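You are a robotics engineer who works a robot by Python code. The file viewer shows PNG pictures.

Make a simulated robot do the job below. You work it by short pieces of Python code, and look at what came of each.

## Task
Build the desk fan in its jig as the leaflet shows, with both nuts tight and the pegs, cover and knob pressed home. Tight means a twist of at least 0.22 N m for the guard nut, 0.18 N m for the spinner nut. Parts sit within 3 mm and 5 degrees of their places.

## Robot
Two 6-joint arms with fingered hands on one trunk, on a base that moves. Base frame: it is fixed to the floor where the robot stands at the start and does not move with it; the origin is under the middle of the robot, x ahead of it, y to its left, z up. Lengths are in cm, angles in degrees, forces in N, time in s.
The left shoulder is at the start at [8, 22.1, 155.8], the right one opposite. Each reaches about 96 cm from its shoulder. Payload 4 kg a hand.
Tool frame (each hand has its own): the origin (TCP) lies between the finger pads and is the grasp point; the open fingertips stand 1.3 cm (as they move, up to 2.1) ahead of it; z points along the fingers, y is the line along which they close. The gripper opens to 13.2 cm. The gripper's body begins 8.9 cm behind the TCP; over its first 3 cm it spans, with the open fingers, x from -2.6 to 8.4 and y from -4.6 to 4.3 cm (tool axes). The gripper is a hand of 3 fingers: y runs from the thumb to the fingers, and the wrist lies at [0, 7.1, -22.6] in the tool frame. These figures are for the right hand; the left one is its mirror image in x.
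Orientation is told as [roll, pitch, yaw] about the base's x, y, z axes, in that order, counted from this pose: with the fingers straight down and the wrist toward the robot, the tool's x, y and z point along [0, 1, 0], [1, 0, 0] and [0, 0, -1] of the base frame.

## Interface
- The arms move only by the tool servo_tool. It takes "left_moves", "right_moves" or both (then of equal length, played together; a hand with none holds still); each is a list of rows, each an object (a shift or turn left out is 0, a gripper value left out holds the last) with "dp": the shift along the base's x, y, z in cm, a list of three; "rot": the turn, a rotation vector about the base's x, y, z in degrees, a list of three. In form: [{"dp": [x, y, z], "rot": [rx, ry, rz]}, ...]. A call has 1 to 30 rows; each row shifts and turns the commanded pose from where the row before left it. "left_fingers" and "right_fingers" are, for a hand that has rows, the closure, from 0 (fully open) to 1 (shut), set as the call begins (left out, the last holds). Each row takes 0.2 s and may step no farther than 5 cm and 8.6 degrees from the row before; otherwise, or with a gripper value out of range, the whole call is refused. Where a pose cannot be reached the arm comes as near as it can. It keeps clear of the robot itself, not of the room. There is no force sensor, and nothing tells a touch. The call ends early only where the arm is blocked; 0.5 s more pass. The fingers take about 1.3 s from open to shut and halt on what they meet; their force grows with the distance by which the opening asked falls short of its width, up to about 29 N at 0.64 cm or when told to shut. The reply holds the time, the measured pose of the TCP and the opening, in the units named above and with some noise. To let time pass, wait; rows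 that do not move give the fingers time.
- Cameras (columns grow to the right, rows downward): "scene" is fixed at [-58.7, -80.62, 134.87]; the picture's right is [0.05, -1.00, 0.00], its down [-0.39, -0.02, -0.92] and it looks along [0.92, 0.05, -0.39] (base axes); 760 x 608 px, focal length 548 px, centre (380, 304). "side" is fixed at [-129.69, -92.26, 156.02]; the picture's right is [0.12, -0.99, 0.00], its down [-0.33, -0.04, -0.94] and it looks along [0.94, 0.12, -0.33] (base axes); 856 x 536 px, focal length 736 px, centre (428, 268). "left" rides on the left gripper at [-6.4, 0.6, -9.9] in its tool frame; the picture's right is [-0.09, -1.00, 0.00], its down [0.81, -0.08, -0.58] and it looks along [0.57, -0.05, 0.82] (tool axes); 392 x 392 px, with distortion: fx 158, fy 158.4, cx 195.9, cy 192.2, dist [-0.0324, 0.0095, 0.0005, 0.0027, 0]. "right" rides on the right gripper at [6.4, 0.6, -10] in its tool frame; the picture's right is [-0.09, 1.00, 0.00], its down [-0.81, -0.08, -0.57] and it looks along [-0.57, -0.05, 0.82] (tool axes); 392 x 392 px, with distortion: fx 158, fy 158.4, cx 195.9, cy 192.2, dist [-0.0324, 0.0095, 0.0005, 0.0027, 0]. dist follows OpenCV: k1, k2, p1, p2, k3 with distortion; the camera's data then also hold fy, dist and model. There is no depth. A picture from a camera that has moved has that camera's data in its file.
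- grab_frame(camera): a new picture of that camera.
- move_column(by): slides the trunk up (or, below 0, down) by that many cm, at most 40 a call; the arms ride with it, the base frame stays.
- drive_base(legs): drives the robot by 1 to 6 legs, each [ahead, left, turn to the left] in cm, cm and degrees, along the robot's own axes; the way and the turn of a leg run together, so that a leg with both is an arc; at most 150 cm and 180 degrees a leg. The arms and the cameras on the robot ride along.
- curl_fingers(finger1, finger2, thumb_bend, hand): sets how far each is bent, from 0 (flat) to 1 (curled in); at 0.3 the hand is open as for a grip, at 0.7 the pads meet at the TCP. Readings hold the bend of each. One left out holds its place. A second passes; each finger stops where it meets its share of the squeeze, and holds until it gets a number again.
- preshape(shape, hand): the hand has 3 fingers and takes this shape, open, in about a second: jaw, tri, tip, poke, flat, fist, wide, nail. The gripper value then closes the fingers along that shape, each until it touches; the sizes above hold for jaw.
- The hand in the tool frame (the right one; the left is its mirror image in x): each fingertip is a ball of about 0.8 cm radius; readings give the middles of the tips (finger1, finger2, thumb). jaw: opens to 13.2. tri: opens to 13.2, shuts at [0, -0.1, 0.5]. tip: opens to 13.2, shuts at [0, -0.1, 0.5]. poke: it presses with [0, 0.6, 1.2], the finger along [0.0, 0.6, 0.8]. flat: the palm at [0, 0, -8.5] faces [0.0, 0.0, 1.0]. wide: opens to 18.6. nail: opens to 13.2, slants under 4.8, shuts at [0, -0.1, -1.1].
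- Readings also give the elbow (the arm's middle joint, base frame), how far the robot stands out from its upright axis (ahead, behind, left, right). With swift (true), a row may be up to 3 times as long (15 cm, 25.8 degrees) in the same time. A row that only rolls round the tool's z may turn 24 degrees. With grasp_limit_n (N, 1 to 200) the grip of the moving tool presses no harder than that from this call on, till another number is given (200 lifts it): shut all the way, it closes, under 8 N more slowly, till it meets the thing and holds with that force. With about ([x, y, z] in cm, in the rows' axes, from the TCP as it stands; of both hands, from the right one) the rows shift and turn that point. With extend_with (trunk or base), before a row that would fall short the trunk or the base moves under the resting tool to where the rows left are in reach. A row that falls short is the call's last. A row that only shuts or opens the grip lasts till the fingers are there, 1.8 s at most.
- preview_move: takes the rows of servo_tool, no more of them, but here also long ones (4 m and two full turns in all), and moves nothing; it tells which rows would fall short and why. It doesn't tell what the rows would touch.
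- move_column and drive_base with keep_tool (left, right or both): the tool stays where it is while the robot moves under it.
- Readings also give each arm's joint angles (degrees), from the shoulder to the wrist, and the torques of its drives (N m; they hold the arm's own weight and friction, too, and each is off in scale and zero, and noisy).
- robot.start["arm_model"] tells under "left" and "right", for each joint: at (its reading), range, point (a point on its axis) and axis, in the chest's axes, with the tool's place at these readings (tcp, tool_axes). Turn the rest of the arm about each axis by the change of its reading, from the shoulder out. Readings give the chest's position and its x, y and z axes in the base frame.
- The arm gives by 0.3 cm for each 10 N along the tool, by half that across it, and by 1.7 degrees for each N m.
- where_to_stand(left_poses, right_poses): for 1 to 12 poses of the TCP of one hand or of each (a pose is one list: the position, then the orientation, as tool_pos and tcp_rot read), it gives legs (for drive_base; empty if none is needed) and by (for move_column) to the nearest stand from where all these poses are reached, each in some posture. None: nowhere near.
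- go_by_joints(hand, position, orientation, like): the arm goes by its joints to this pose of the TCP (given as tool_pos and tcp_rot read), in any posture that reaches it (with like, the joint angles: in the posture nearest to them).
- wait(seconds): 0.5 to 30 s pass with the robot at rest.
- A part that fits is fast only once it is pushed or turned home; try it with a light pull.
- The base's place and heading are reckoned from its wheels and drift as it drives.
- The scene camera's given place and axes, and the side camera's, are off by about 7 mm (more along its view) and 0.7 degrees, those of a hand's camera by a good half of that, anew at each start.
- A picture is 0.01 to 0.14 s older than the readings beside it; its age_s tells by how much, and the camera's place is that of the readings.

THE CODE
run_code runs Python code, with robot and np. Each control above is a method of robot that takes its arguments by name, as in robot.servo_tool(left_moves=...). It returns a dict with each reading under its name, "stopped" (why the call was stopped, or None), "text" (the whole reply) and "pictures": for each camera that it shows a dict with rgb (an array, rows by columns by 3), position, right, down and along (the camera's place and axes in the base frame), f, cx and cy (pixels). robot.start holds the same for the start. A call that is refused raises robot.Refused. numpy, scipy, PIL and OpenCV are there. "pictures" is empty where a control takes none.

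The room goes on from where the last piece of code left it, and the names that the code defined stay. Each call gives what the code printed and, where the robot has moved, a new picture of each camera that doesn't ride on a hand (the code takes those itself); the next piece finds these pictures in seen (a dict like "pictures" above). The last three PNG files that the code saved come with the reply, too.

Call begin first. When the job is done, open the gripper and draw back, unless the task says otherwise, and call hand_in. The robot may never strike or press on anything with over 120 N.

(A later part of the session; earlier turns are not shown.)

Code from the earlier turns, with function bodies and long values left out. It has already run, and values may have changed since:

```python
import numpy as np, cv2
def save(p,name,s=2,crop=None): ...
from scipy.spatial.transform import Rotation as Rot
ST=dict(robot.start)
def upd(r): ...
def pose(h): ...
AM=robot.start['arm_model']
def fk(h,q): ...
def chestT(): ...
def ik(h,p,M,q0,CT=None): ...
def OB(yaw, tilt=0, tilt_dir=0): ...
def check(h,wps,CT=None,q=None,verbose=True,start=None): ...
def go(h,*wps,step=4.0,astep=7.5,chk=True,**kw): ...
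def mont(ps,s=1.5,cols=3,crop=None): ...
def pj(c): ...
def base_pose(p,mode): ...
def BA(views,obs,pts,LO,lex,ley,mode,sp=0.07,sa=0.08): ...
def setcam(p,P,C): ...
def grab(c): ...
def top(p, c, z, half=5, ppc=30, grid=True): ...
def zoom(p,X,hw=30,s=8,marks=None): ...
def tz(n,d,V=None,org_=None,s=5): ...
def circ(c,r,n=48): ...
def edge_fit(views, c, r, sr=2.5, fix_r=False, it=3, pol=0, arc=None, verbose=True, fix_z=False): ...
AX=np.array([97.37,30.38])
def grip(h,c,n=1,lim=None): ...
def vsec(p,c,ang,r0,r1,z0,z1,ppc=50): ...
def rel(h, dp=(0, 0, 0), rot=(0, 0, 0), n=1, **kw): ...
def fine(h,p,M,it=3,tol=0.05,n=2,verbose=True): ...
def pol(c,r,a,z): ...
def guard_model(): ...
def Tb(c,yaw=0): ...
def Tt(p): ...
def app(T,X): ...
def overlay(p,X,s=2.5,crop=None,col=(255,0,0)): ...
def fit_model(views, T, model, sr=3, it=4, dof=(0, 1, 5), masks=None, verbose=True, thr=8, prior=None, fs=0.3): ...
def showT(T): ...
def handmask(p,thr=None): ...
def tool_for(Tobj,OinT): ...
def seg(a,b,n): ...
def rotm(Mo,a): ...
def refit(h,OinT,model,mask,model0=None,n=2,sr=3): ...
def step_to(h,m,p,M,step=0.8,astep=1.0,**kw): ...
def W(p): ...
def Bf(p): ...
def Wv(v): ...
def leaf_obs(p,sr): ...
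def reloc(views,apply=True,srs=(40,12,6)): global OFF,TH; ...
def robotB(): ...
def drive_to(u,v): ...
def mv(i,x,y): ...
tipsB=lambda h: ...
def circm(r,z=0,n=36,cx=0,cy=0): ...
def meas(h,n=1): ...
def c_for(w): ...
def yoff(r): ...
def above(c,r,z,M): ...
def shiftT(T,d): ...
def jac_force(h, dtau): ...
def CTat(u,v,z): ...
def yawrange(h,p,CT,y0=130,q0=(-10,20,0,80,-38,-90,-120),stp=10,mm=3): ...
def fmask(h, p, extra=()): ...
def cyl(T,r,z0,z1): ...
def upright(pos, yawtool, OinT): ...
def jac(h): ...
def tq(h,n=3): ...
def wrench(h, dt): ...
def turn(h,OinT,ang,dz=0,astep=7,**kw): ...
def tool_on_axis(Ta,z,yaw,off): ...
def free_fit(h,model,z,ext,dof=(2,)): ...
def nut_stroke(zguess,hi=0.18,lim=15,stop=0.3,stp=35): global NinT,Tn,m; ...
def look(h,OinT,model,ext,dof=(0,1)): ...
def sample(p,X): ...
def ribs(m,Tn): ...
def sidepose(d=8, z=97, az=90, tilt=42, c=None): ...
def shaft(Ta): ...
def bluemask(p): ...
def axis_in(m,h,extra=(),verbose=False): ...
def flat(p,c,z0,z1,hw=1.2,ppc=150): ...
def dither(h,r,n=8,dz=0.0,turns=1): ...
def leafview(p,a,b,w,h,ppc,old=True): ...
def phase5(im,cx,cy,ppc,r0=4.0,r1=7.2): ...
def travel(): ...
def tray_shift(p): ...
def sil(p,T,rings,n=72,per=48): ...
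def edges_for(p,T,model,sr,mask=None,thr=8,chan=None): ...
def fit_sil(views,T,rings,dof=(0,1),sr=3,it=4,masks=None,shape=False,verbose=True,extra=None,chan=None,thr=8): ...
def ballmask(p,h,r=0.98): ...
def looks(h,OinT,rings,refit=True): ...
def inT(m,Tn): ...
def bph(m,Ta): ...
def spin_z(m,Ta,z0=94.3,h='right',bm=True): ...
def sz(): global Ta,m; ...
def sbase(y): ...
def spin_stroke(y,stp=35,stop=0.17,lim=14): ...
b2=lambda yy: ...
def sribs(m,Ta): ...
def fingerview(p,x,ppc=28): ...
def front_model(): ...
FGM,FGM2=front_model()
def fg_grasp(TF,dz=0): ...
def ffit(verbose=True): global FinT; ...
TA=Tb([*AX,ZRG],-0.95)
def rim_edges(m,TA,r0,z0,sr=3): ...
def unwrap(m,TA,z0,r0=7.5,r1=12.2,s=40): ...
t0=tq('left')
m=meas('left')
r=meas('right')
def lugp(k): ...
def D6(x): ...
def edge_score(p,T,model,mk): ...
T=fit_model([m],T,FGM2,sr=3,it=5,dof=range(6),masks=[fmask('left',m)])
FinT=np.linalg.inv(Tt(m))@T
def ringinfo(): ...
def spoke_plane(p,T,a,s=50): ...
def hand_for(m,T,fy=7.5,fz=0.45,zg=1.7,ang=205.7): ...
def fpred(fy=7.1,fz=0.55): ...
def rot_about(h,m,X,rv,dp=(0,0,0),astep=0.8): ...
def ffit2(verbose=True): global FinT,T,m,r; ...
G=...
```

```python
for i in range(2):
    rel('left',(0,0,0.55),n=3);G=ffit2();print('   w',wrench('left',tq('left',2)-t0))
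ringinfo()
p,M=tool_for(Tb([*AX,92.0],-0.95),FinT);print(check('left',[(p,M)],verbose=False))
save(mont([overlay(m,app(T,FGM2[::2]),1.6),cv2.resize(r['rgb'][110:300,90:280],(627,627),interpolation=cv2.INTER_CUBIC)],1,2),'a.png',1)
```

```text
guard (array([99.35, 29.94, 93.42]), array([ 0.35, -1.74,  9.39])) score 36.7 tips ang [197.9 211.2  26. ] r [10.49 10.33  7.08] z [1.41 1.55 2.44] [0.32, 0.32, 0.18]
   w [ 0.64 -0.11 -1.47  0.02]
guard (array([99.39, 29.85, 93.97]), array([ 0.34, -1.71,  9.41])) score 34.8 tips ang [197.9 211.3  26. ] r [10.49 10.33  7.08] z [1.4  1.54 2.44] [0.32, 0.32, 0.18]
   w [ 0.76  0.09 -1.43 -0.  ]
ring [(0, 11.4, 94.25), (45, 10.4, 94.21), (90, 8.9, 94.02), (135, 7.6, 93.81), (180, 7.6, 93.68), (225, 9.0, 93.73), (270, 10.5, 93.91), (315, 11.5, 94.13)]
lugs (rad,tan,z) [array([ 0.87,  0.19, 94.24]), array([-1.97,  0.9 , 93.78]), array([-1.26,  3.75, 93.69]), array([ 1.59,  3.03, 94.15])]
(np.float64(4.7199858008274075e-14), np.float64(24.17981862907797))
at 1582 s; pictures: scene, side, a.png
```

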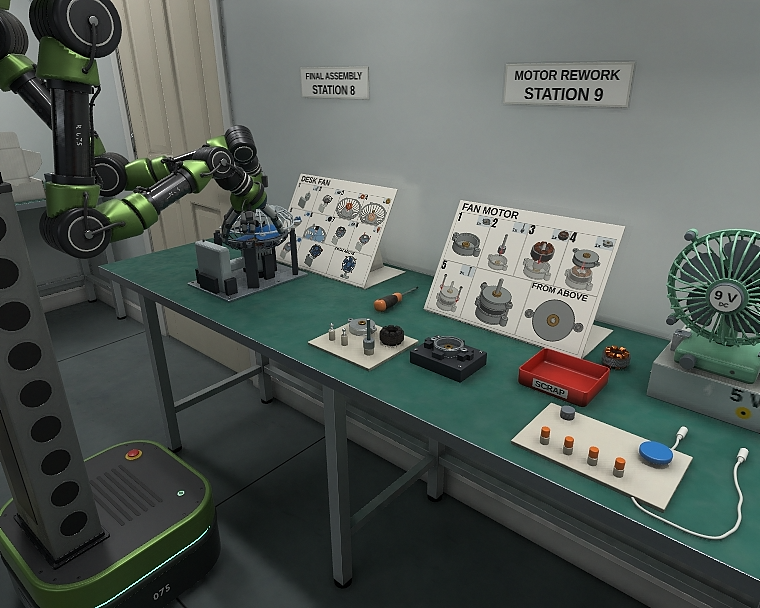

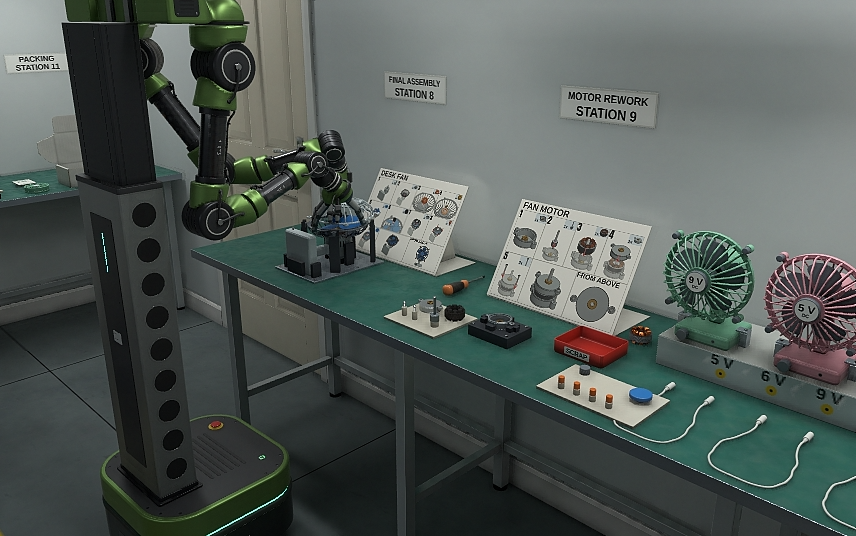

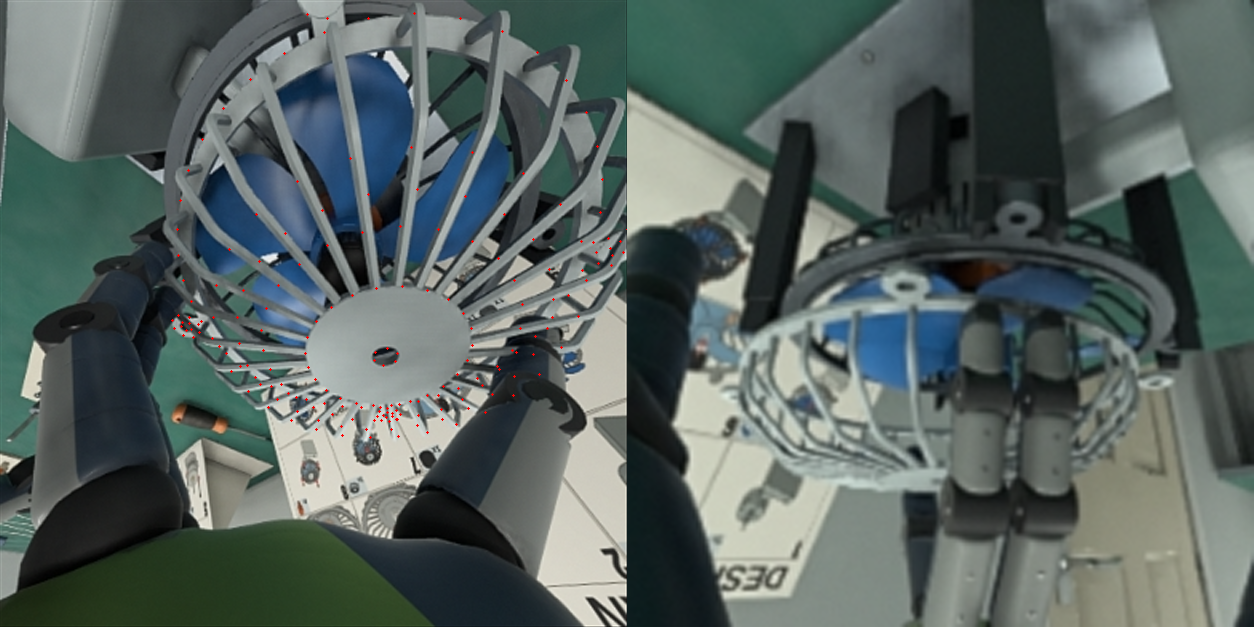

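```python
step_to('left',m,*tool_for(Tb([97.36,30.3,93.9],-0.8),FinT),step=0.4,astep=1.0);G=ffit2()
step_to('left',m,*tool_for(Tb([97.36,30.3,93.3],-0.8),FinT),step=0.4,astep=1.0);G=ffit2();ringinfo()
t0=tq('left')
save(np.vstack([unwrap(m,TA,0),unwrap(m,T,0.35)]),'a.png',1)
save(mont([overlay(m,app(T,FGM2[::2]),1.6),cv2.resize(r['rgb'][130:280,120:270],(627,627),interpolation=cv2.INTER_CUBIC)],1,2),'b.png',1)
```

```text
guard (array([97.42, 30.4 , 93.95]), array([ 0.11, -0.48, -0.68])) score 36.6 tips ang [197.8 211.2  26. ] r [10.49 10.33  7.08] z [1.41 1.55 2.45] [0.32, 0.32, 0.18]
guard (array([97.45, 30.32, 93.24]), array([-0.14,  0.1 , -0.63])) score 37.2 tips ang [197.8 211.2  26. ] r [10.49 10.33  7.08] z [1.42 1.56 2.45] [0.32, 0.32, 0.18]
ring [(0, 9.6, 93.22), (45, 9.5, 93.21), (90, 9.4, 93.21), (135, 9.4, 93.23), (180, 9.4, 93.25), (225, 9.5, 93.26), (270, 9.6, 93.26), (315, 9.6, 93.24)]
lugs (rad,tan,z) [array([ 0.01, -0.03, 93.2 ]), array([-0.1 ,  0.04, 93.23]), array([-0.03,  0.15, 93.27]), array([ 0.08,  0.08, 93.24])]
at 1589 s; pictures: scene, side, a.png, b.png
```

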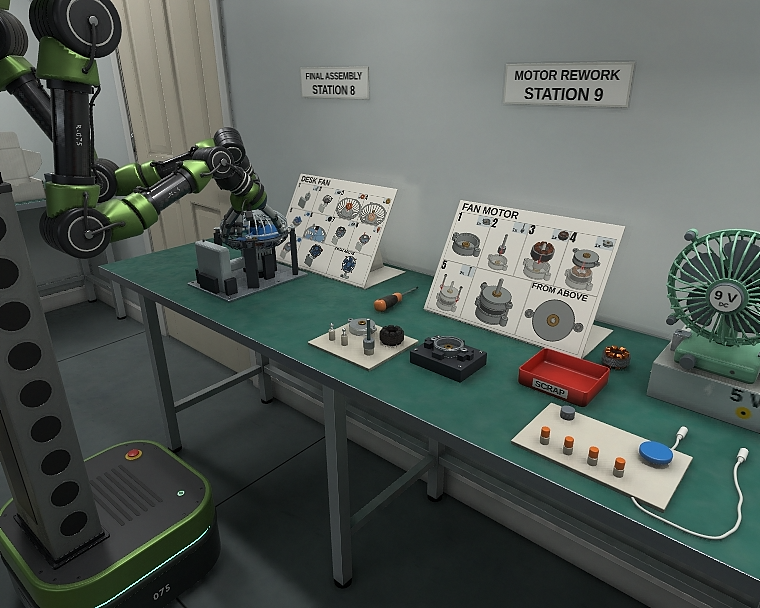

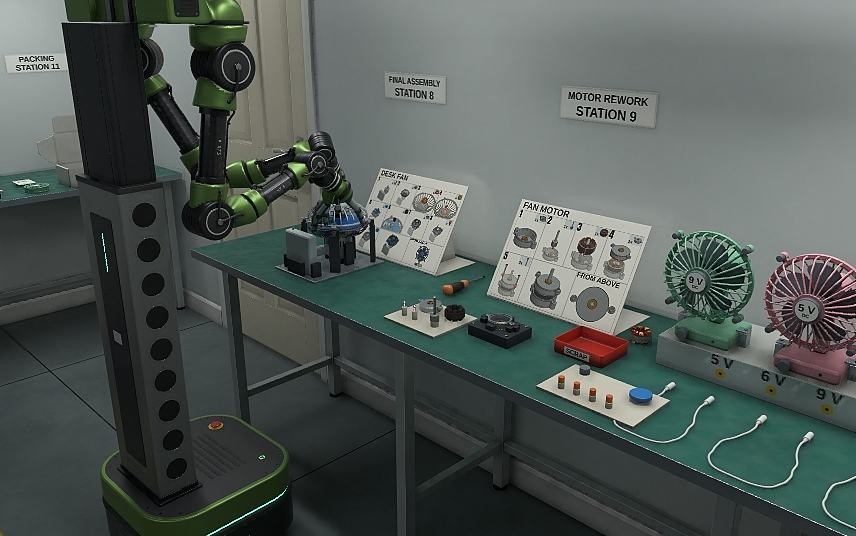

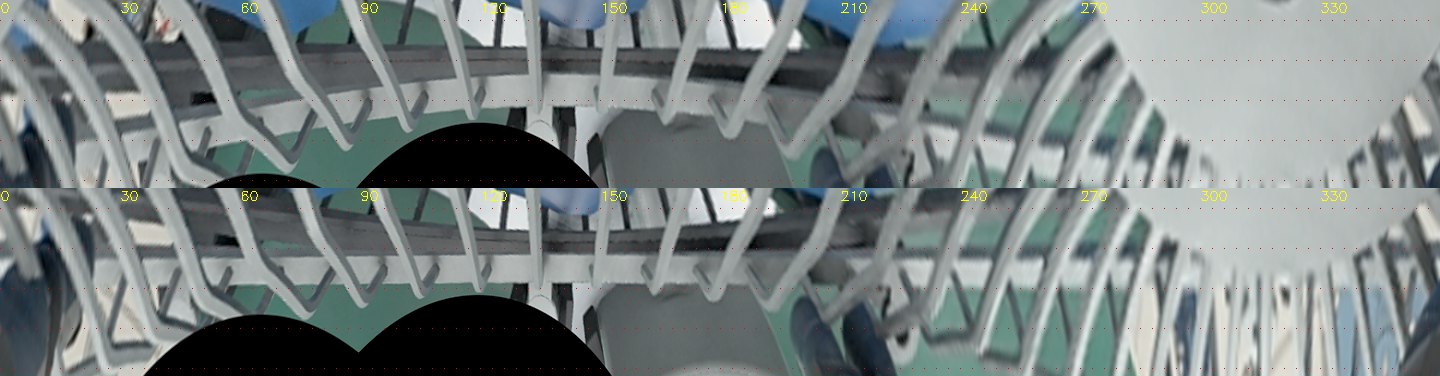

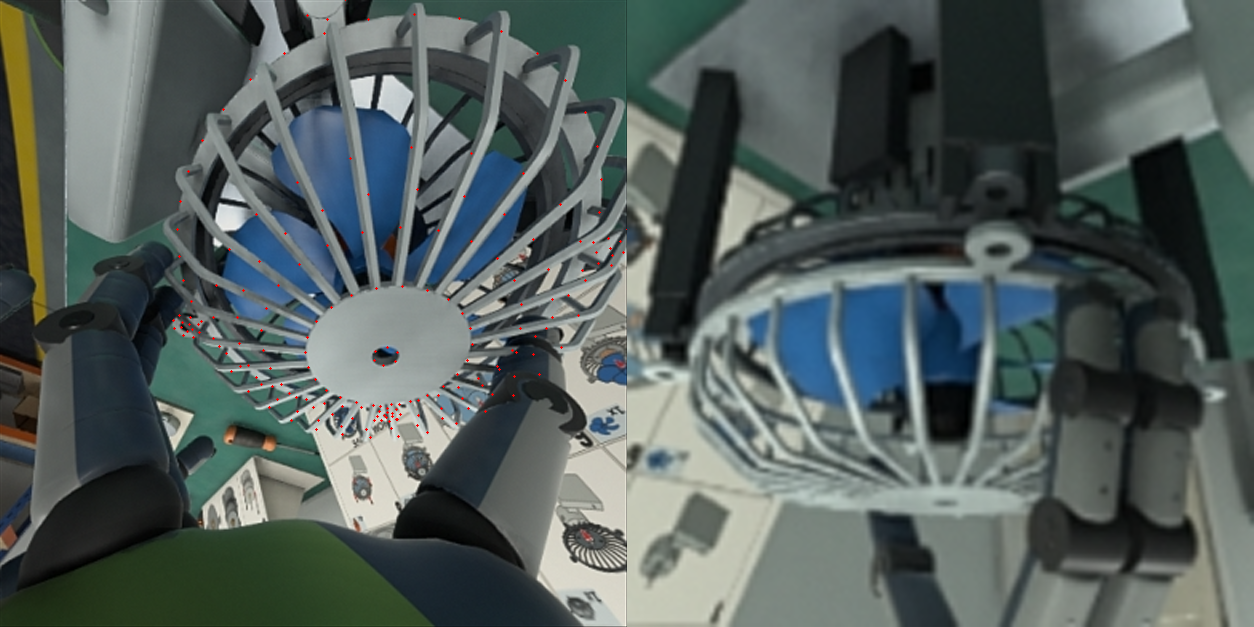

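```python
rel('left',(-0.06,0,-0.5),n=2);rs=[]
for dz in (0.3,0.2,0.15,0.12,0.1,0.1):
    rel('left',(0,0,-dz));w=wrench('left',tq('left')-t0);G=ffit2();print('   w',w);rs.append(r)
    if w[2]>1.8: break
ringinfo()
save(np.vstack([unwrap(m,TA,0),unwrap(m,T,0.35)]),'a.png',1)
save(mont([overlay(m,app(T,FGM2[::2]),1.6),cv2.resize(r['rgb'][130:280,120:270],(627,627),interpolation=cv2.INTER_CUBIC)],1,2),'b.png',1)
```

```text
guard (array([97.31, 30.36, 92.41]), array([-0.22,  0.11, -0.72])) score 36.9 tips ang [197.9 211.2  26. ] r [10.49 10.33  7.08] z [1.41 1.55 2.45] [0.32, 0.32, 0.18]
   w [ 0.1   0.03 -0.4  -0.04]
guard (array([97.41, 30.34, 92.29]), array([-0.24,  0.11, -0.62])) score 39.9 tips ang [197.9 211.2  26. ] r [10.5  10.34  7.07] z [1.41 1.56 2.45] [0.32, 0.32, 0.18]
   w [ 0.17  0.05  0.03 -0.03]
guard (array([97.25, 30.31, 92.12]), array([-0.09,  0.11, -0.8 ])) score 38.7 tips ang [197.9 211.3  25.5] r [10.5  10.34  7.19] z [1.42 1.56 2.45] [0.32, 0.32, 0.18]
   w [ 0.23  0.11  0.53 -0.  ]
guard (array([97.33, 30.33, 91.97]), array([-0.16, -0.2 , -0.71])) score 39.0 tips ang [197.8 211.5  26.3] r [10.32 10.18  7.27] z [1.61 1.6  2.39] [0.32, 0.33, 0.17]
   w [ 1.16  0.4   1.92 -0.12]
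ring [(0, 9.5, 92.01), (45, 9.4, 91.98), (90, 9.5, 91.95), (135, 9.5, 91.93), (180, 9.5, 91.94), (225, 9.6, 91.97), (270, 9.5, 92.0), (315, 9.5, 92.01)]
lugs (rad,tan,z) [array([-0.07,  0.05, 91.98]), array([-0.01,  0.11, 91.92]), array([ 0.05,  0.05, 91.97]), array([-0.01, -0.02, 92.02])]
at 1602 s; pictures: scene, side, a.png, b.png
```

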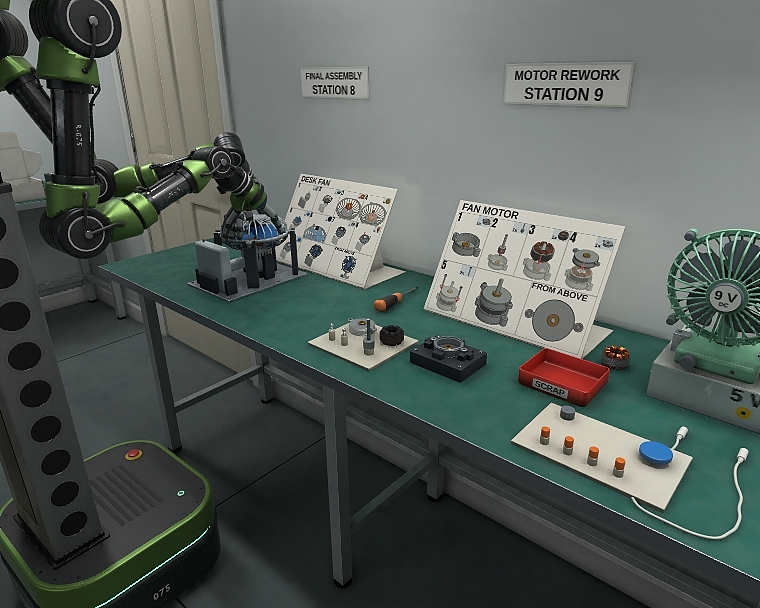

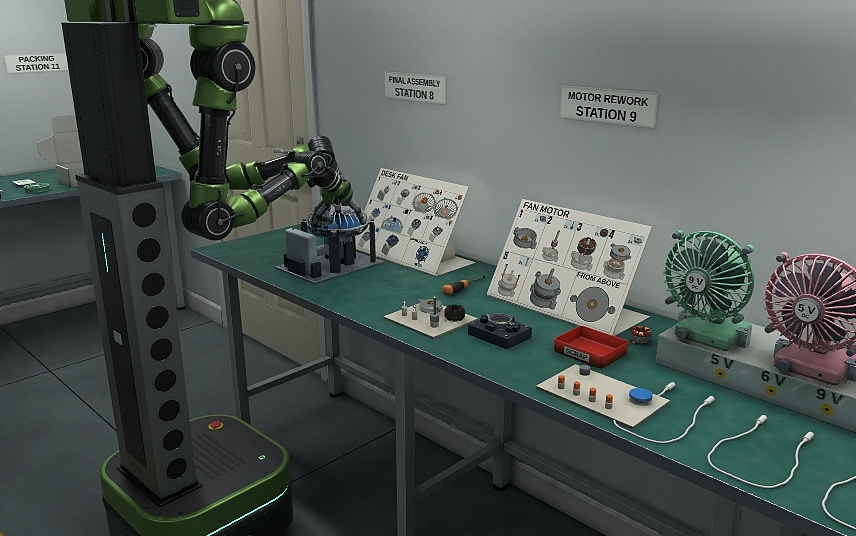

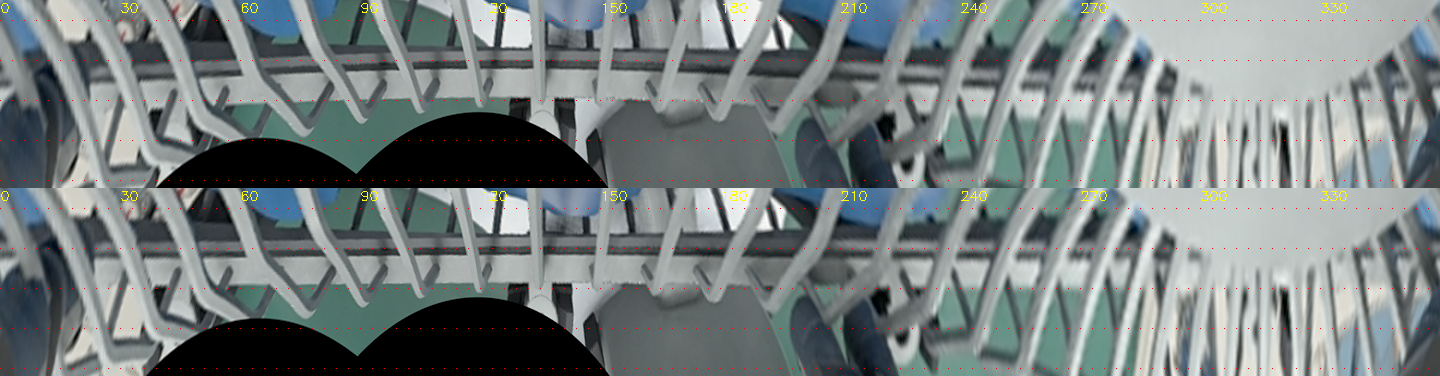

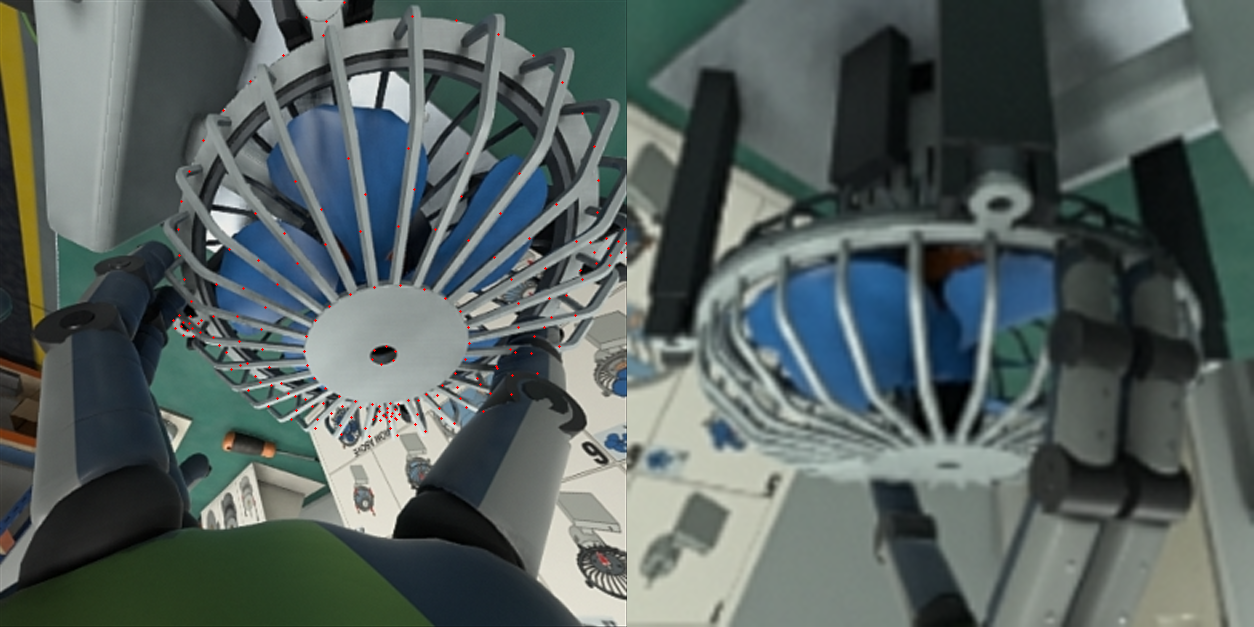

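```python
print(Bf(pose('left')[0]),ST['left_tcp_rot'],Bf(ST['left_elbow']),Bf(ST['right_elbow']))
```

```text
[94.327 29.052 93.657] [-0.4, -3.6, 165.0] [ 62.367  47.773 110.587] [ 42.057  13.649 107.627]
at 1602 s; pictures: none, as the robot has not moved
```

```python
def joints_pts(h,q,CT=None):
    CT=chestT() if CT is None else CT;m_=AM[h];T_=np.eye(4);P=[]
    for i in range(7):
        ax=np.array(m_['axis'][i],float);pt=np.array(m_['point'][i])
        if np.linalg.norm(ax)<0.5: continue
        P.append(app(CT@T_,pt[None])[0])
        Rr=Rot.from_rotvec(ax/np.linalg.norm(ax)*np.radians(q[i]-m_['at'][i])).as_matrix();A=np.eye(4);A[:3,:3]=Rr;A[:3,3]=pt-Rr@pt;T_=T_@A
    return np.array(P)
def spheres(h,q,tips,fing=True):
    Tq=chestT()@fk(h,q);P=joints_pts(h,q);S=[];sx=1 if h=='right' else -1
    def seg(a,b,r0,r1,n=6):
        for s in np.linspace(0,1,n): S.append(np.r_[a+(b-a)*s,r0+(r1-r0)*s])
    t=lambda *x:app(Tq,np.array([x],float))[0]
    for a,b in zip(P[2:-1],P[3:]): seg(a,b,5.2,5.2,8)
    seg(P[-1],t(0,0,-18),5,4.8);seg(t(0,0,-18),t(0,0,-12),4.6,4.4);seg(t(sx*3,0,-11),t(sx*6.6,0.6,-10.8),1.5,2.2)
    for i,tp in enumerate(tips):
        sg=1 if i<2 else -1;tp=np.array(tp);kn=np.array([tp[0],sg*max(abs(tp[1])*0.35+3.6,abs(tp[1])-0.8),-4.2]);bs=np.array([tp[0],sg*2.9,-8.3])
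        seg(t(*tp),t(*kn),0.9,1.45);seg(t(*kn),t(*bs),1.45,1.5)
    return np.array(S)
def gap(A,B): return (np.linalg.norm(A[:,None,:3]-B[None,:,:3],axis=2)-A[:,None,3]-B[None,:,3]).min()
SL=spheres('left',ST['left_joint angles'],ST['left_fingertips'])
pl,Ml=pose('left');qL2=ik('left',pl+Wv([2.6,1.2,0]),Ml,ST['left_joint angles'])[0];SL=np.r_[SL,spheres('left',qL2,[[-1.2,10.3,-1.3],[1.2,10.3,-1.3],[0,-10.3,-1.5]])]
print([Bf(x).round(0) for x in joints_pts('left',ST['left_joint angles'])])
shut=[[1.2,0.8,0.5],[-1.2,0.8,0.5],[0,-0.9,0.4]]
res=[]
for yaw in (95,110,125,140):
  for tilt in (20,30,40):
    for td in (60,80,100,120):
        p=W([AX[0]+5.2*np.cos(np.radians(290)),AX[1]+5.2*np.sin(np.radians(290)),98]);M=OB(yaw,tilt,td)
        q,e,mg=ik('right',p,M,ST['right_joint angles'])
        if e<0.1 and mg>3: res.append((round(gap(SL,spheres('right',q,shut)),1),yaw,tilt,td,round(mg)))
print(sorted(res)[::-1][:20])
```

```text
[array([ 50.,  58., 154.]), array([ 50.,  58., 144.]), array([ 62.,  48., 110.]), array([ 71.,  41., 110.]), array([ 89.,  27., 117.]), array([ 93.,  28., 111.])]
[(np.float64(-0.5), 140, 40, 100, 25), (np.float64(-0.6), 110, 40, 100, 9), (np.float64(-0.7), 140, 40, 120, 15), (np.float64(-0.7), 125, 40, 100, 17), (np.float64(-0.8), 125, 40, 120, 8), (np.float64(-0.9), 110, 40, 80, 19), (np.float64(-1.0), 140, 40, 80, 38), (np.float64(-1.0), 125, 40, 80, 29), (np.float64(-1.1), 95, 40, 80, 10), (np.float64(-1.3), 140, 40, 60, 34), (np.float64(-1.3), 140, 30, 100, 24), (np.float64(-1.8), 140, 30, 80, 33), (np.float64(-1.8), 125, 40, 60, 35), (np.float64(-1.9), 140, 30, 120, 16), (np.float64(-2.0), 125, 30, 100, 16), (np.float64(-2.0), 95, 40, 60, 20), (np.float64(-2.2), 110, 40, 60, 30), (np.float64(-2.5), 125, 30, 80, 24), (np.float64(-2.6), 110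, 30, 100, 8), (np.float64(-2.7), 125, 30, 120, 9)]
at 1602 s; pictures: none, as the robot has not moved
```

```python
res=[]
for yaw in (125,140,155,170):
  for tilt in (45,55,65):
    for td in (60,80,100):
      for (ang,rr) in ((290,5.5),(305,5.8)):
        p=W([AX[0]+rr*np.cos(np.radians(ang)),AX[1]+rr*np.sin(np.radians(ang)),97.9]);M=OB(yaw,tilt,td);p=p-0.5*M[:,2]
        q,e,mg=ik('right',p,M,ST['right_joint angles'])
        if e<0.1 and mg>5:
            B=spheres('right',q,shut);Dm=np.linalg.norm(SL[:,None,:3]-B[None,:,:3],axis=2)-SL[:,None,3]-B[None,:,3];i,j=np.unravel_index(Dm.argmin(),Dm.shape)
            res.append((round(float(Dm.min()),1),yaw,tilt,td,ang,round(mg),Bf(B[j,:3]).round(0).tolist(),round(float((B[:,2]-B[:,3]).min()),1)))
for x in sorted(res)[::-1][:16]: print(x)
```

```text
(2.7, 170, 65, 100, 305, 10, [99.0, 24.0, 100.0], 95.1)
(2.6, 170, 65, 100, 290, 10, [98.0, 25.0, 100.0], 95.1)
(2.4, 155, 65, 100, 305, 26, [99.0, 24.0, 101.0], 95.9)
(2.4, 155, 65, 100, 290, 26, [98.0, 23.0, 101.0], 95.9)
(2.3, 140, 65, 100, 305, 30, [100.0, 24.0, 102.0], 95.7)
(2.3, 140, 65, 100, 290, 29, [99.0, 24.0, 102.0], 95.7)
(2.3, 125, 65, 100, 305, 22, [101.0, 24.0, 103.0], 95.2)
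(2.2, 170, 55, 100, 305, 12, [98.0, 23.0, 103.0], 96.3)
(2.2, 125, 65, 100, 290, 21, [99.0, 24.0, 102.0], 95.2)
(2.0, 170, 55, 100, 290, 12, [97.0, 23.0, 102.0], 96.3)
(1.9, 155, 65, 80, 305, 21, [97.0, 23.0, 102.0], 94.9)
(1.9, 155, 65, 80, 290, 21, [96.0, 23.0, 101.0], 94.9)
(1.8, 155, 55, 100, 305, 28, [99.0, 24.0, 102.0], 96.6)
(1.7, 170, 55, 80, 305, 7, [96.0, 23.0, 102.0], 96.0)
(1.7, 125, 65, 80, 305, 41, [98.0, 23.0, 103.0], 95.9)
(1.6, 170, 55, 80, 290, 6, [96.0, 24.0, 101.0], 96.0)
at 1602 s; pictures: none, as the robot has not moved
```

```python
Mh=OB(160,55,100)
tipsR=np.array(shut)@Mh.T;k=tipsR[:,2].argmin();print(k,tipsR.round(2))
Xc=W([AX[0]+5.0*np.cos(np.radians(294)),AX[1]+5.0*np.sin(np.radians(294)),96.6+0.8])
ph=Xc-tipsR[k];print([Bf(ph+t).round(2) for t in tipsR])
wps=[(W([88,13,101]),OB(147,25,52)),(ph+Wv([1.5,-12,5]),Mh),(ph+Wv([0,0,1.2]),Mh)]
print(check('right',wps))
go('right',wps[0]);grip('right',1.0,lim=200)
go('right',wps[1]);go('right',wps[2],step=1.5)
SR=spheres('right',ST['right_joint angles'],ST['right_fingertips']);print('gap',gap(SL,SR),ST['right_fingertips'])
G=ffit2()
save(mont([m,r],1.8,2),'a.png',1)
```

```text
0 [[-1.11  0.67 -0.81]
 [ 0.52  1.12  0.89]
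 [ 0.71 -0.32 -0.6 ]]
[array([99.4 , 25.81, 97.4 ]), array([100.38,  27.19,  99.1 ]), array([101.44,  26.2 ,  97.61])]
[  10.  -13.    0.  134.    1.  -73. -147.] 0.0 13
[  20.   23.    0.   86.   41.  -89. -155.] 0.0 17
[   7.   16.    0.   91.   36.  -79. -147.] 0.0 25
(np.float64(7.509116206636131e-12), np.float64(12.83084925404981))
gap 0.6961748963358225 [[1.33, -0.25, 0.14], [-1.22, -0.11, 0.22], [0.03, 0.33, 0.08]]
guard (array([97.33, 30.33, 91.97]), array([-0.15, -0.19, -0.71])) score 37.3 tips ang [197.9 211.   26.3] r [10.34 10.    7.25] z [1.6  1.61 2.39] [0.32, 0.34, 0.17]
at 1614 s; pictures: scene, side, a.png
```

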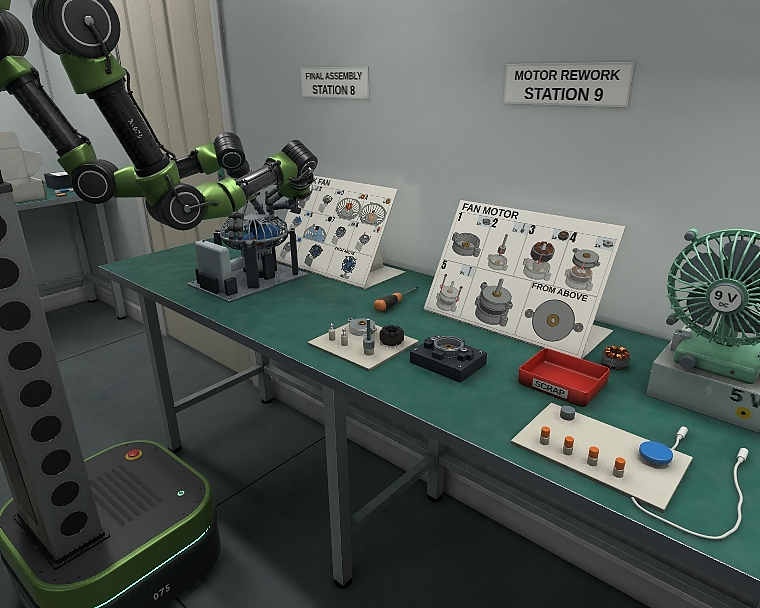

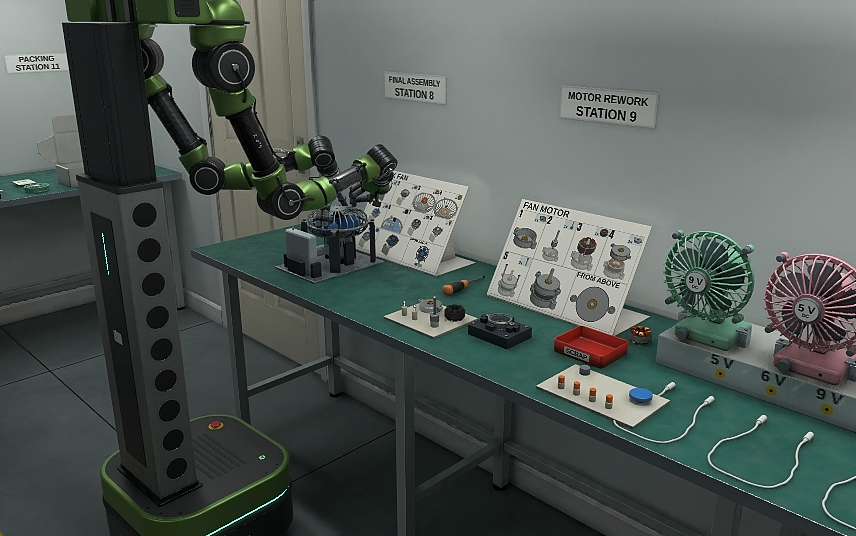

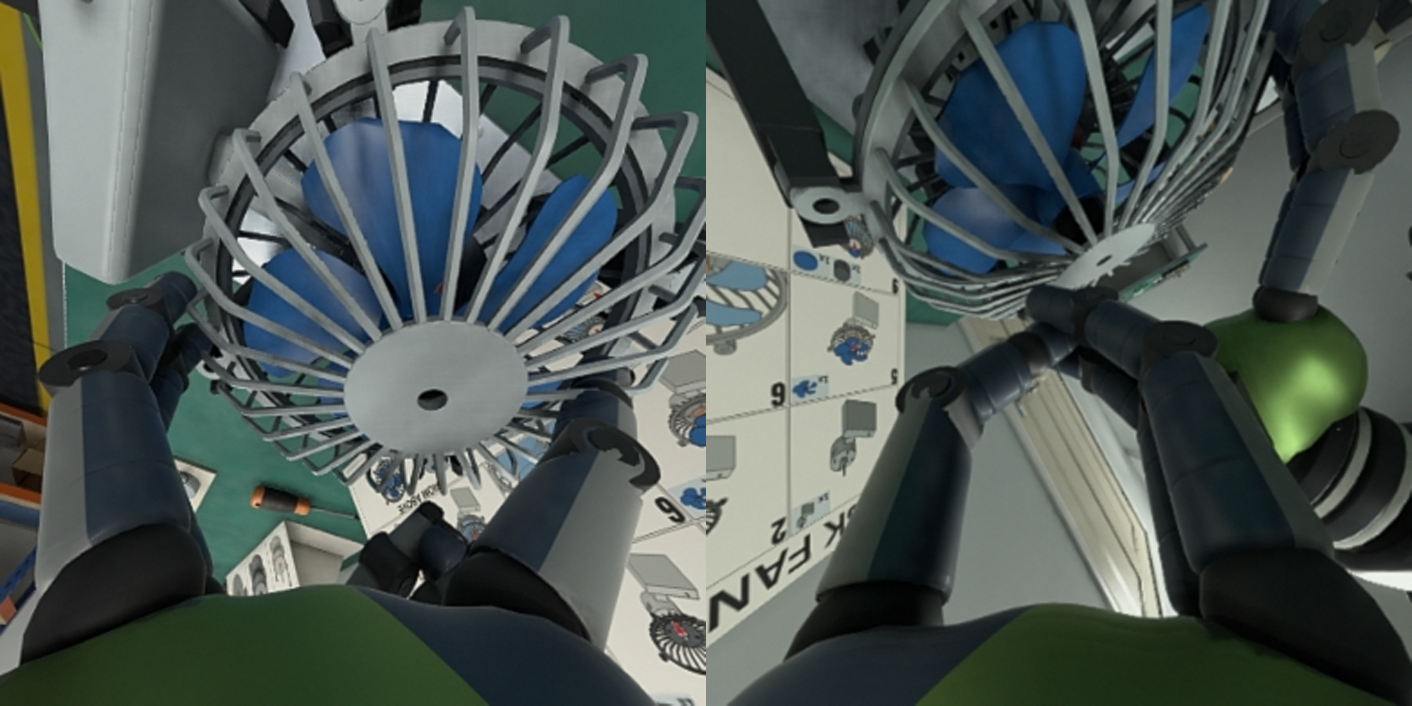

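```python
tr0=tq('right')
def rtips():
    p,M=pose('right');return np.array([Bf(p+M@np.array(t)) for t in ST['right_fingertips']])
print(rtips().round(2))
dz=max(0.3,rtips()[:,2].min()-97.5)
for i in range(8):
    rel('right',(0,0,-dz),n=2);dz=0.2;w=wrench('right',tq('right',2)-tr0);print(w,rtips()[0].round(2),ST['right_fingertips'][0])
    if w[2]>7: break
G=ffit2()
upd(robot.curl_fingers(finger1=0.15,finger2=0.15,hand='left'));G=ffit2();print(wrench('left',tq('left',2)-t0))
save(mont([m,r],1.8,2),'a.png',1)
```

```text
[[100.45  25.44  98.1 ]
 [101.35  26.97  99.93]
 [100.46  26.21  99.29]]
[-0.46 -0.7   0.76 -0.08] [100.44  25.37  97.6 ] [1.33, -0.25, 0.14]
[ 0.18 -0.09  0.04 -0.04] [100.43  25.37  97.43] [1.33, -0.25, 0.14]
[ 0.29 -0.47  0.61  0.05] [100.49  25.25  97.1 ] [1.33, -0.25, 0.14]
[ 0.4  -0.27  2.69 -0.04] [100.43  25.32  97.01] [1.33, -0.25, 0.14]
[2.15 0.85 4.43 0.04] [100.41  25.33  97.  ] [1.33, -0.25, 0.14]
[ 2.53  1.46  8.96 -0.06] [100.56  25.47  96.96] [1.21, -0.2, 0.17]
guard (array([97.33, 30.33, 91.97]), array([-0.07, -0.23, -0.7 ])) score 39.3 tips ang [197.7 210.8  26.3] r [10.34 10.    7.25] z [1.62 1.63 2.39] [0.32, 0.34, 0.17]
guard (array([97.31, 30.33, 91.98]), array([-0.15, -0.2 , -0.69])) score 38.2 tips ang [198.4 210.5  26.3] r [11.97 11.25  7.26] z [2.31 2.18 2.39] [0.17, 0.25, 0.17]
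[ 1.1  -0.21  1.09 -0.1 ]
at 1637 s; pictures: scene, side, a.png
```

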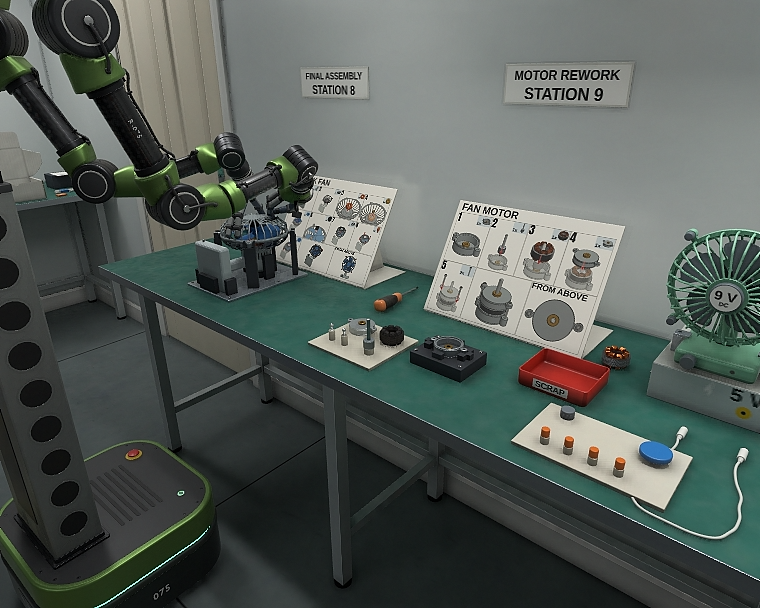

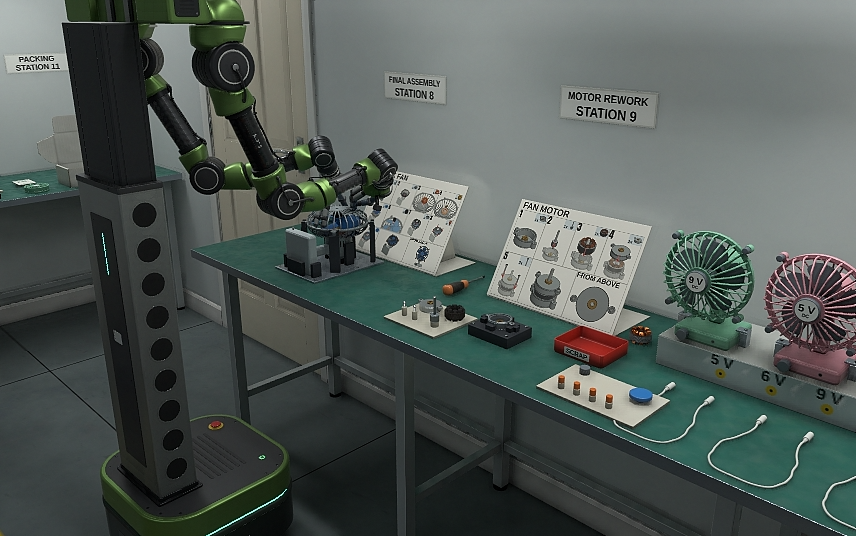

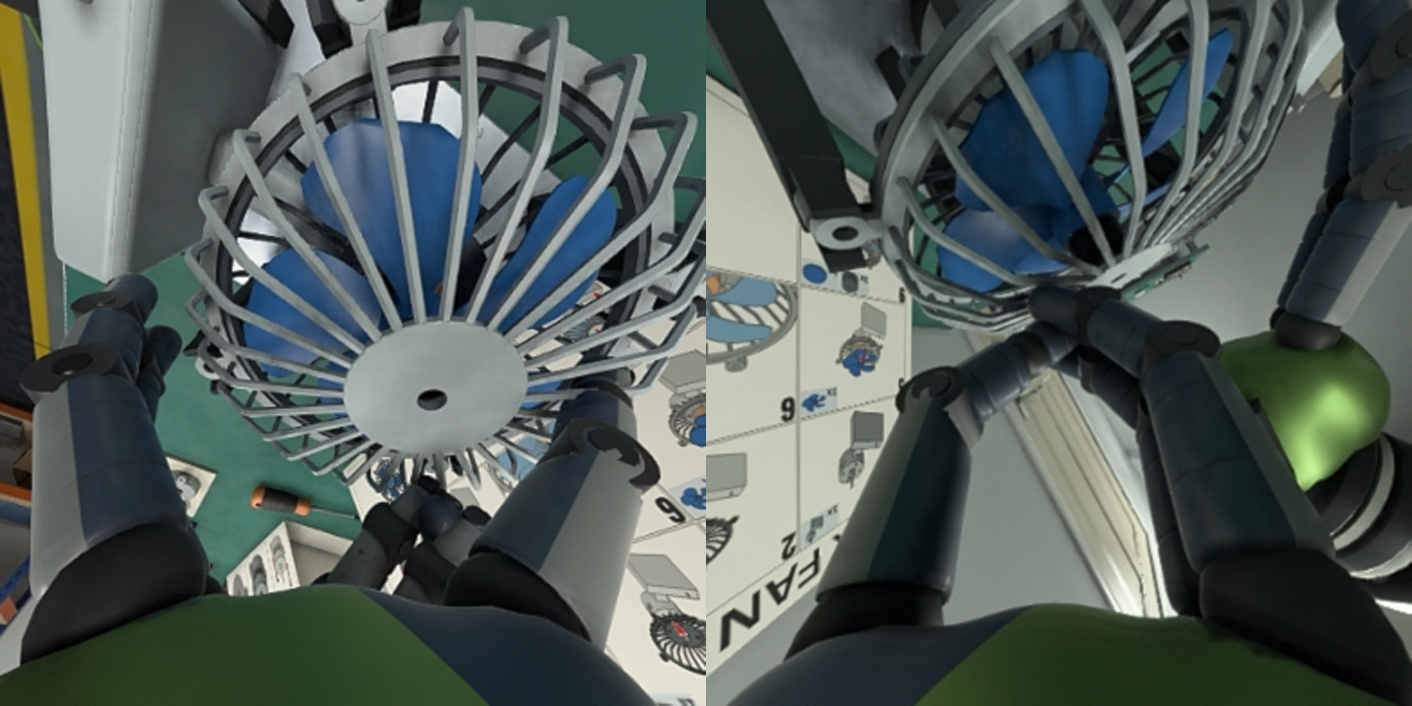

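```python
upd(robot.curl_fingers(finger1=0.0,finger2=0.0,hand='left'));upd(robot.wait(seconds=1));G=ffit2()
d=np.array([np.cos(np.radians(25)),np.sin(np.radians(25)),0])
for i in range(4):
    rel('left',d*0.4,n=2);w=wrench('left',tq('left',2)-t0);G=ffit2();print('   w',w,wrench('right',np.array(ST['right_joint torques'])-tr0))
    if abs(showT(T)[0][2]-91.98)>0.15 or np.hypot(*w[:2])>14: break
save(mont([m,r],1.8,2),'a.png',1)
```

```text
guard (array([97.32, 30.34, 91.98]), array([-0.15, -0.25, -0.67])) score 39.3 tips ang [198.2 210.2  26.2] r [11.62 12.43  7.27] z [1.92 2.74 2.38] [0.21, 0.13, 0.17]
guard (array([97.25, 30.37, 91.87]), array([-0.24, -0.23, -0.73])) score 38.3 tips ang [198.5 209.6  25.5] r [11.4  13.32  7.23] z [1.89 3.6  2.36] [0.21, 0.0, 0.08]
   w [-2.65 -1.68  3.52 -0.03] [ 3.16  1.33  8.4  -0.07]
guard (array([97.38, 30.29, 92.01]), array([-0.21, -0.08, -0.9 ])) score 38.1 tips ang [198.8 209.9  26.1] r [11.31 13.04  7.13] z [2.29 3.7  2.41] [0.18, 0.0, 0.03]
   w [-3.58 -2.16  5.33 -0.12] [ 4.15  2.1   8.26 -0.01]
guard (array([97.3, 30.3, 91.9]), array([-0.09, -0.02, -0.89])) score 38.0 tips ang [198.2 209.9  25.6] r [10.7  12.57  7.26] z [2.   3.64 1.83] [0.18, 0.0, 0.11]
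   w [-1.83 -1.73  1.55 -0.12] [ 2.93  0.91  8.48 -0.07]
guard (array([97.31, 30.31, 91.88]), array([-0.12, -0.06, -0.89])) score 38.1 tips ang [198.  209.9  25.9] r [10.53 12.21  7.16] z [2.14 3.67 1.53] [0.17, 0.0, 0.18]
   w [-2.21 -2.68  2.92 -0.19] [3.08 1.72 7.84 0.01]
at 1663 s; pictures: scene, side, a.png
```

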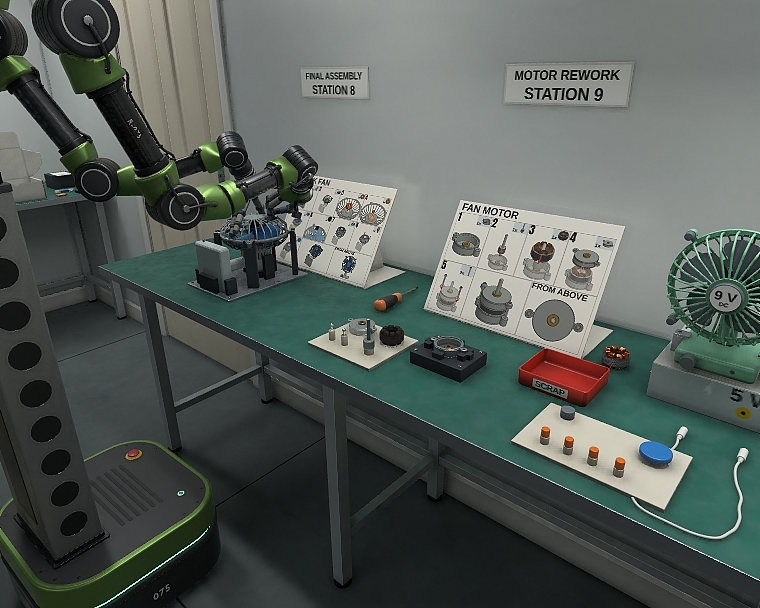

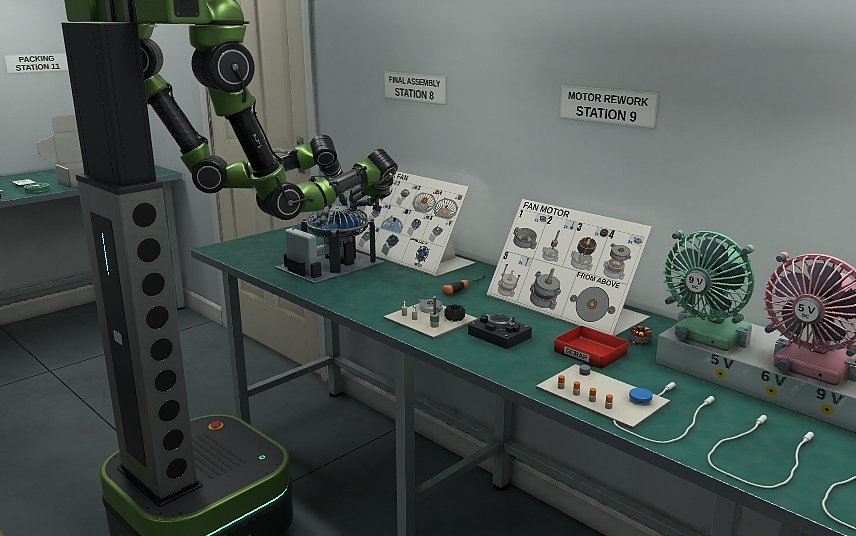

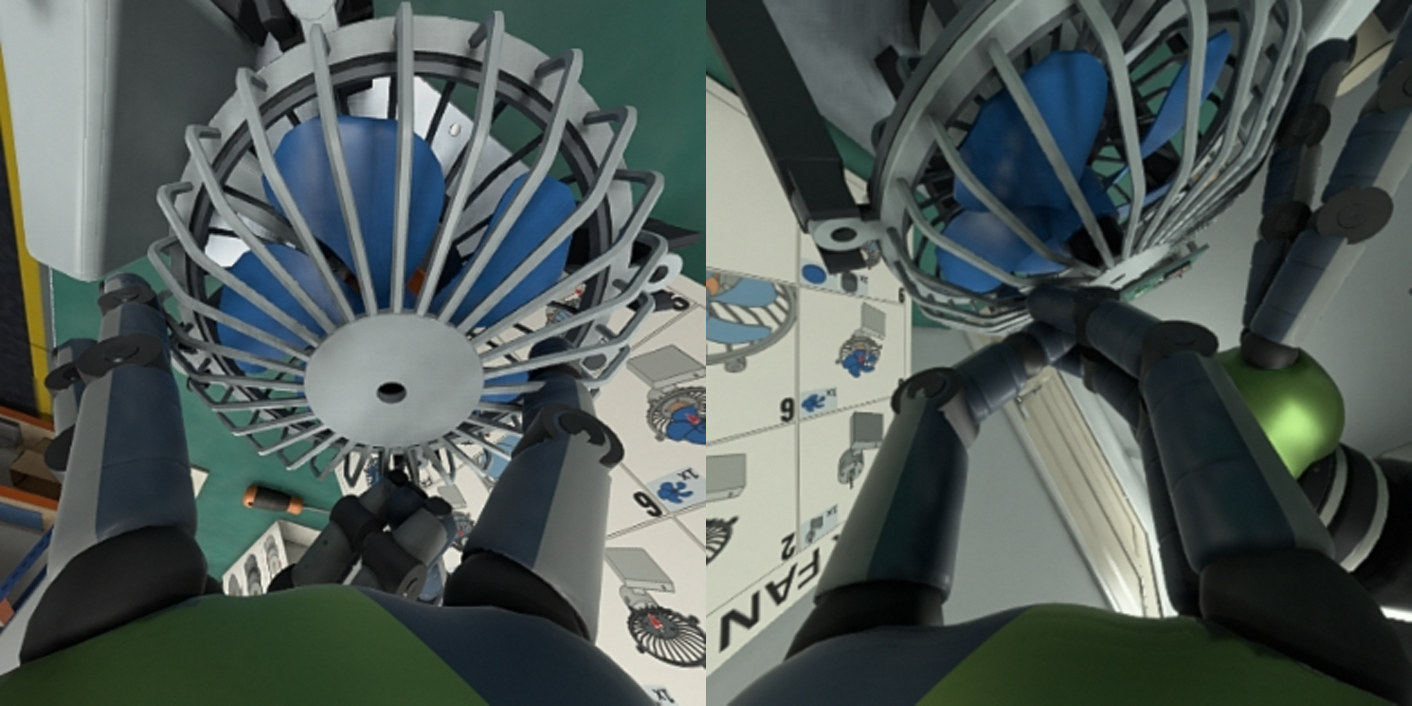

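```python
for i in range(3):
    rel('right',(0,0,-0.2),n=2);w=wrench('right',tq('right',2)-tr0);print(w,rtips()[0].round(2),ST['right_fingertips'][0])
    if w[2]>14: break
rel('left',(0,0,-0.3),n=3,grasp_limit_n=8)
for i in range(2):
    w=wrench('left',tq('left',2)-t0);G=ffit2();print('   w',w,wrench('right',np.array(ST['right_joint torques'])-tr0))
save(mont([m,r],1.8,2),'a.png',1)
```

```text
[ 5.3   1.16 11.31 -0.04] [100.6   25.47  96.98] [1.2, -0.21, 0.26]
[ 4.44  2.64 14.9  -0.07] [100.65  25.41  96.89] [1.27, -0.3, 0.22]
guard (array([97.33, 30.29, 91.86]), array([-0.16, -0.02, -0.8 ])) score 37.6 tips ang [198.7 209.9  25.9] r [12.04 12.11  7.27] z [3.37 3.44 1.48] [0.0, 0.0, 0.17]
   w [-1.05 -1.87  5.96 -0.15] [ 3.65  3.51 14.63 -0.08]
guard (array([97.32, 30.3 , 91.86]), array([-0.11, -0.01, -0.82])) score 36.4 tips ang [198.8 209.9  25.9] r [12.04 12.11  7.28] z [3.36 3.44 1.46] [0.0, 0.0, 0.17]
   w [-1.16 -1.27  5.31 -0.17] [ 3.5   3.86 14.81 -0.23]
at 1677 s; pictures: scene, side, a.png
```

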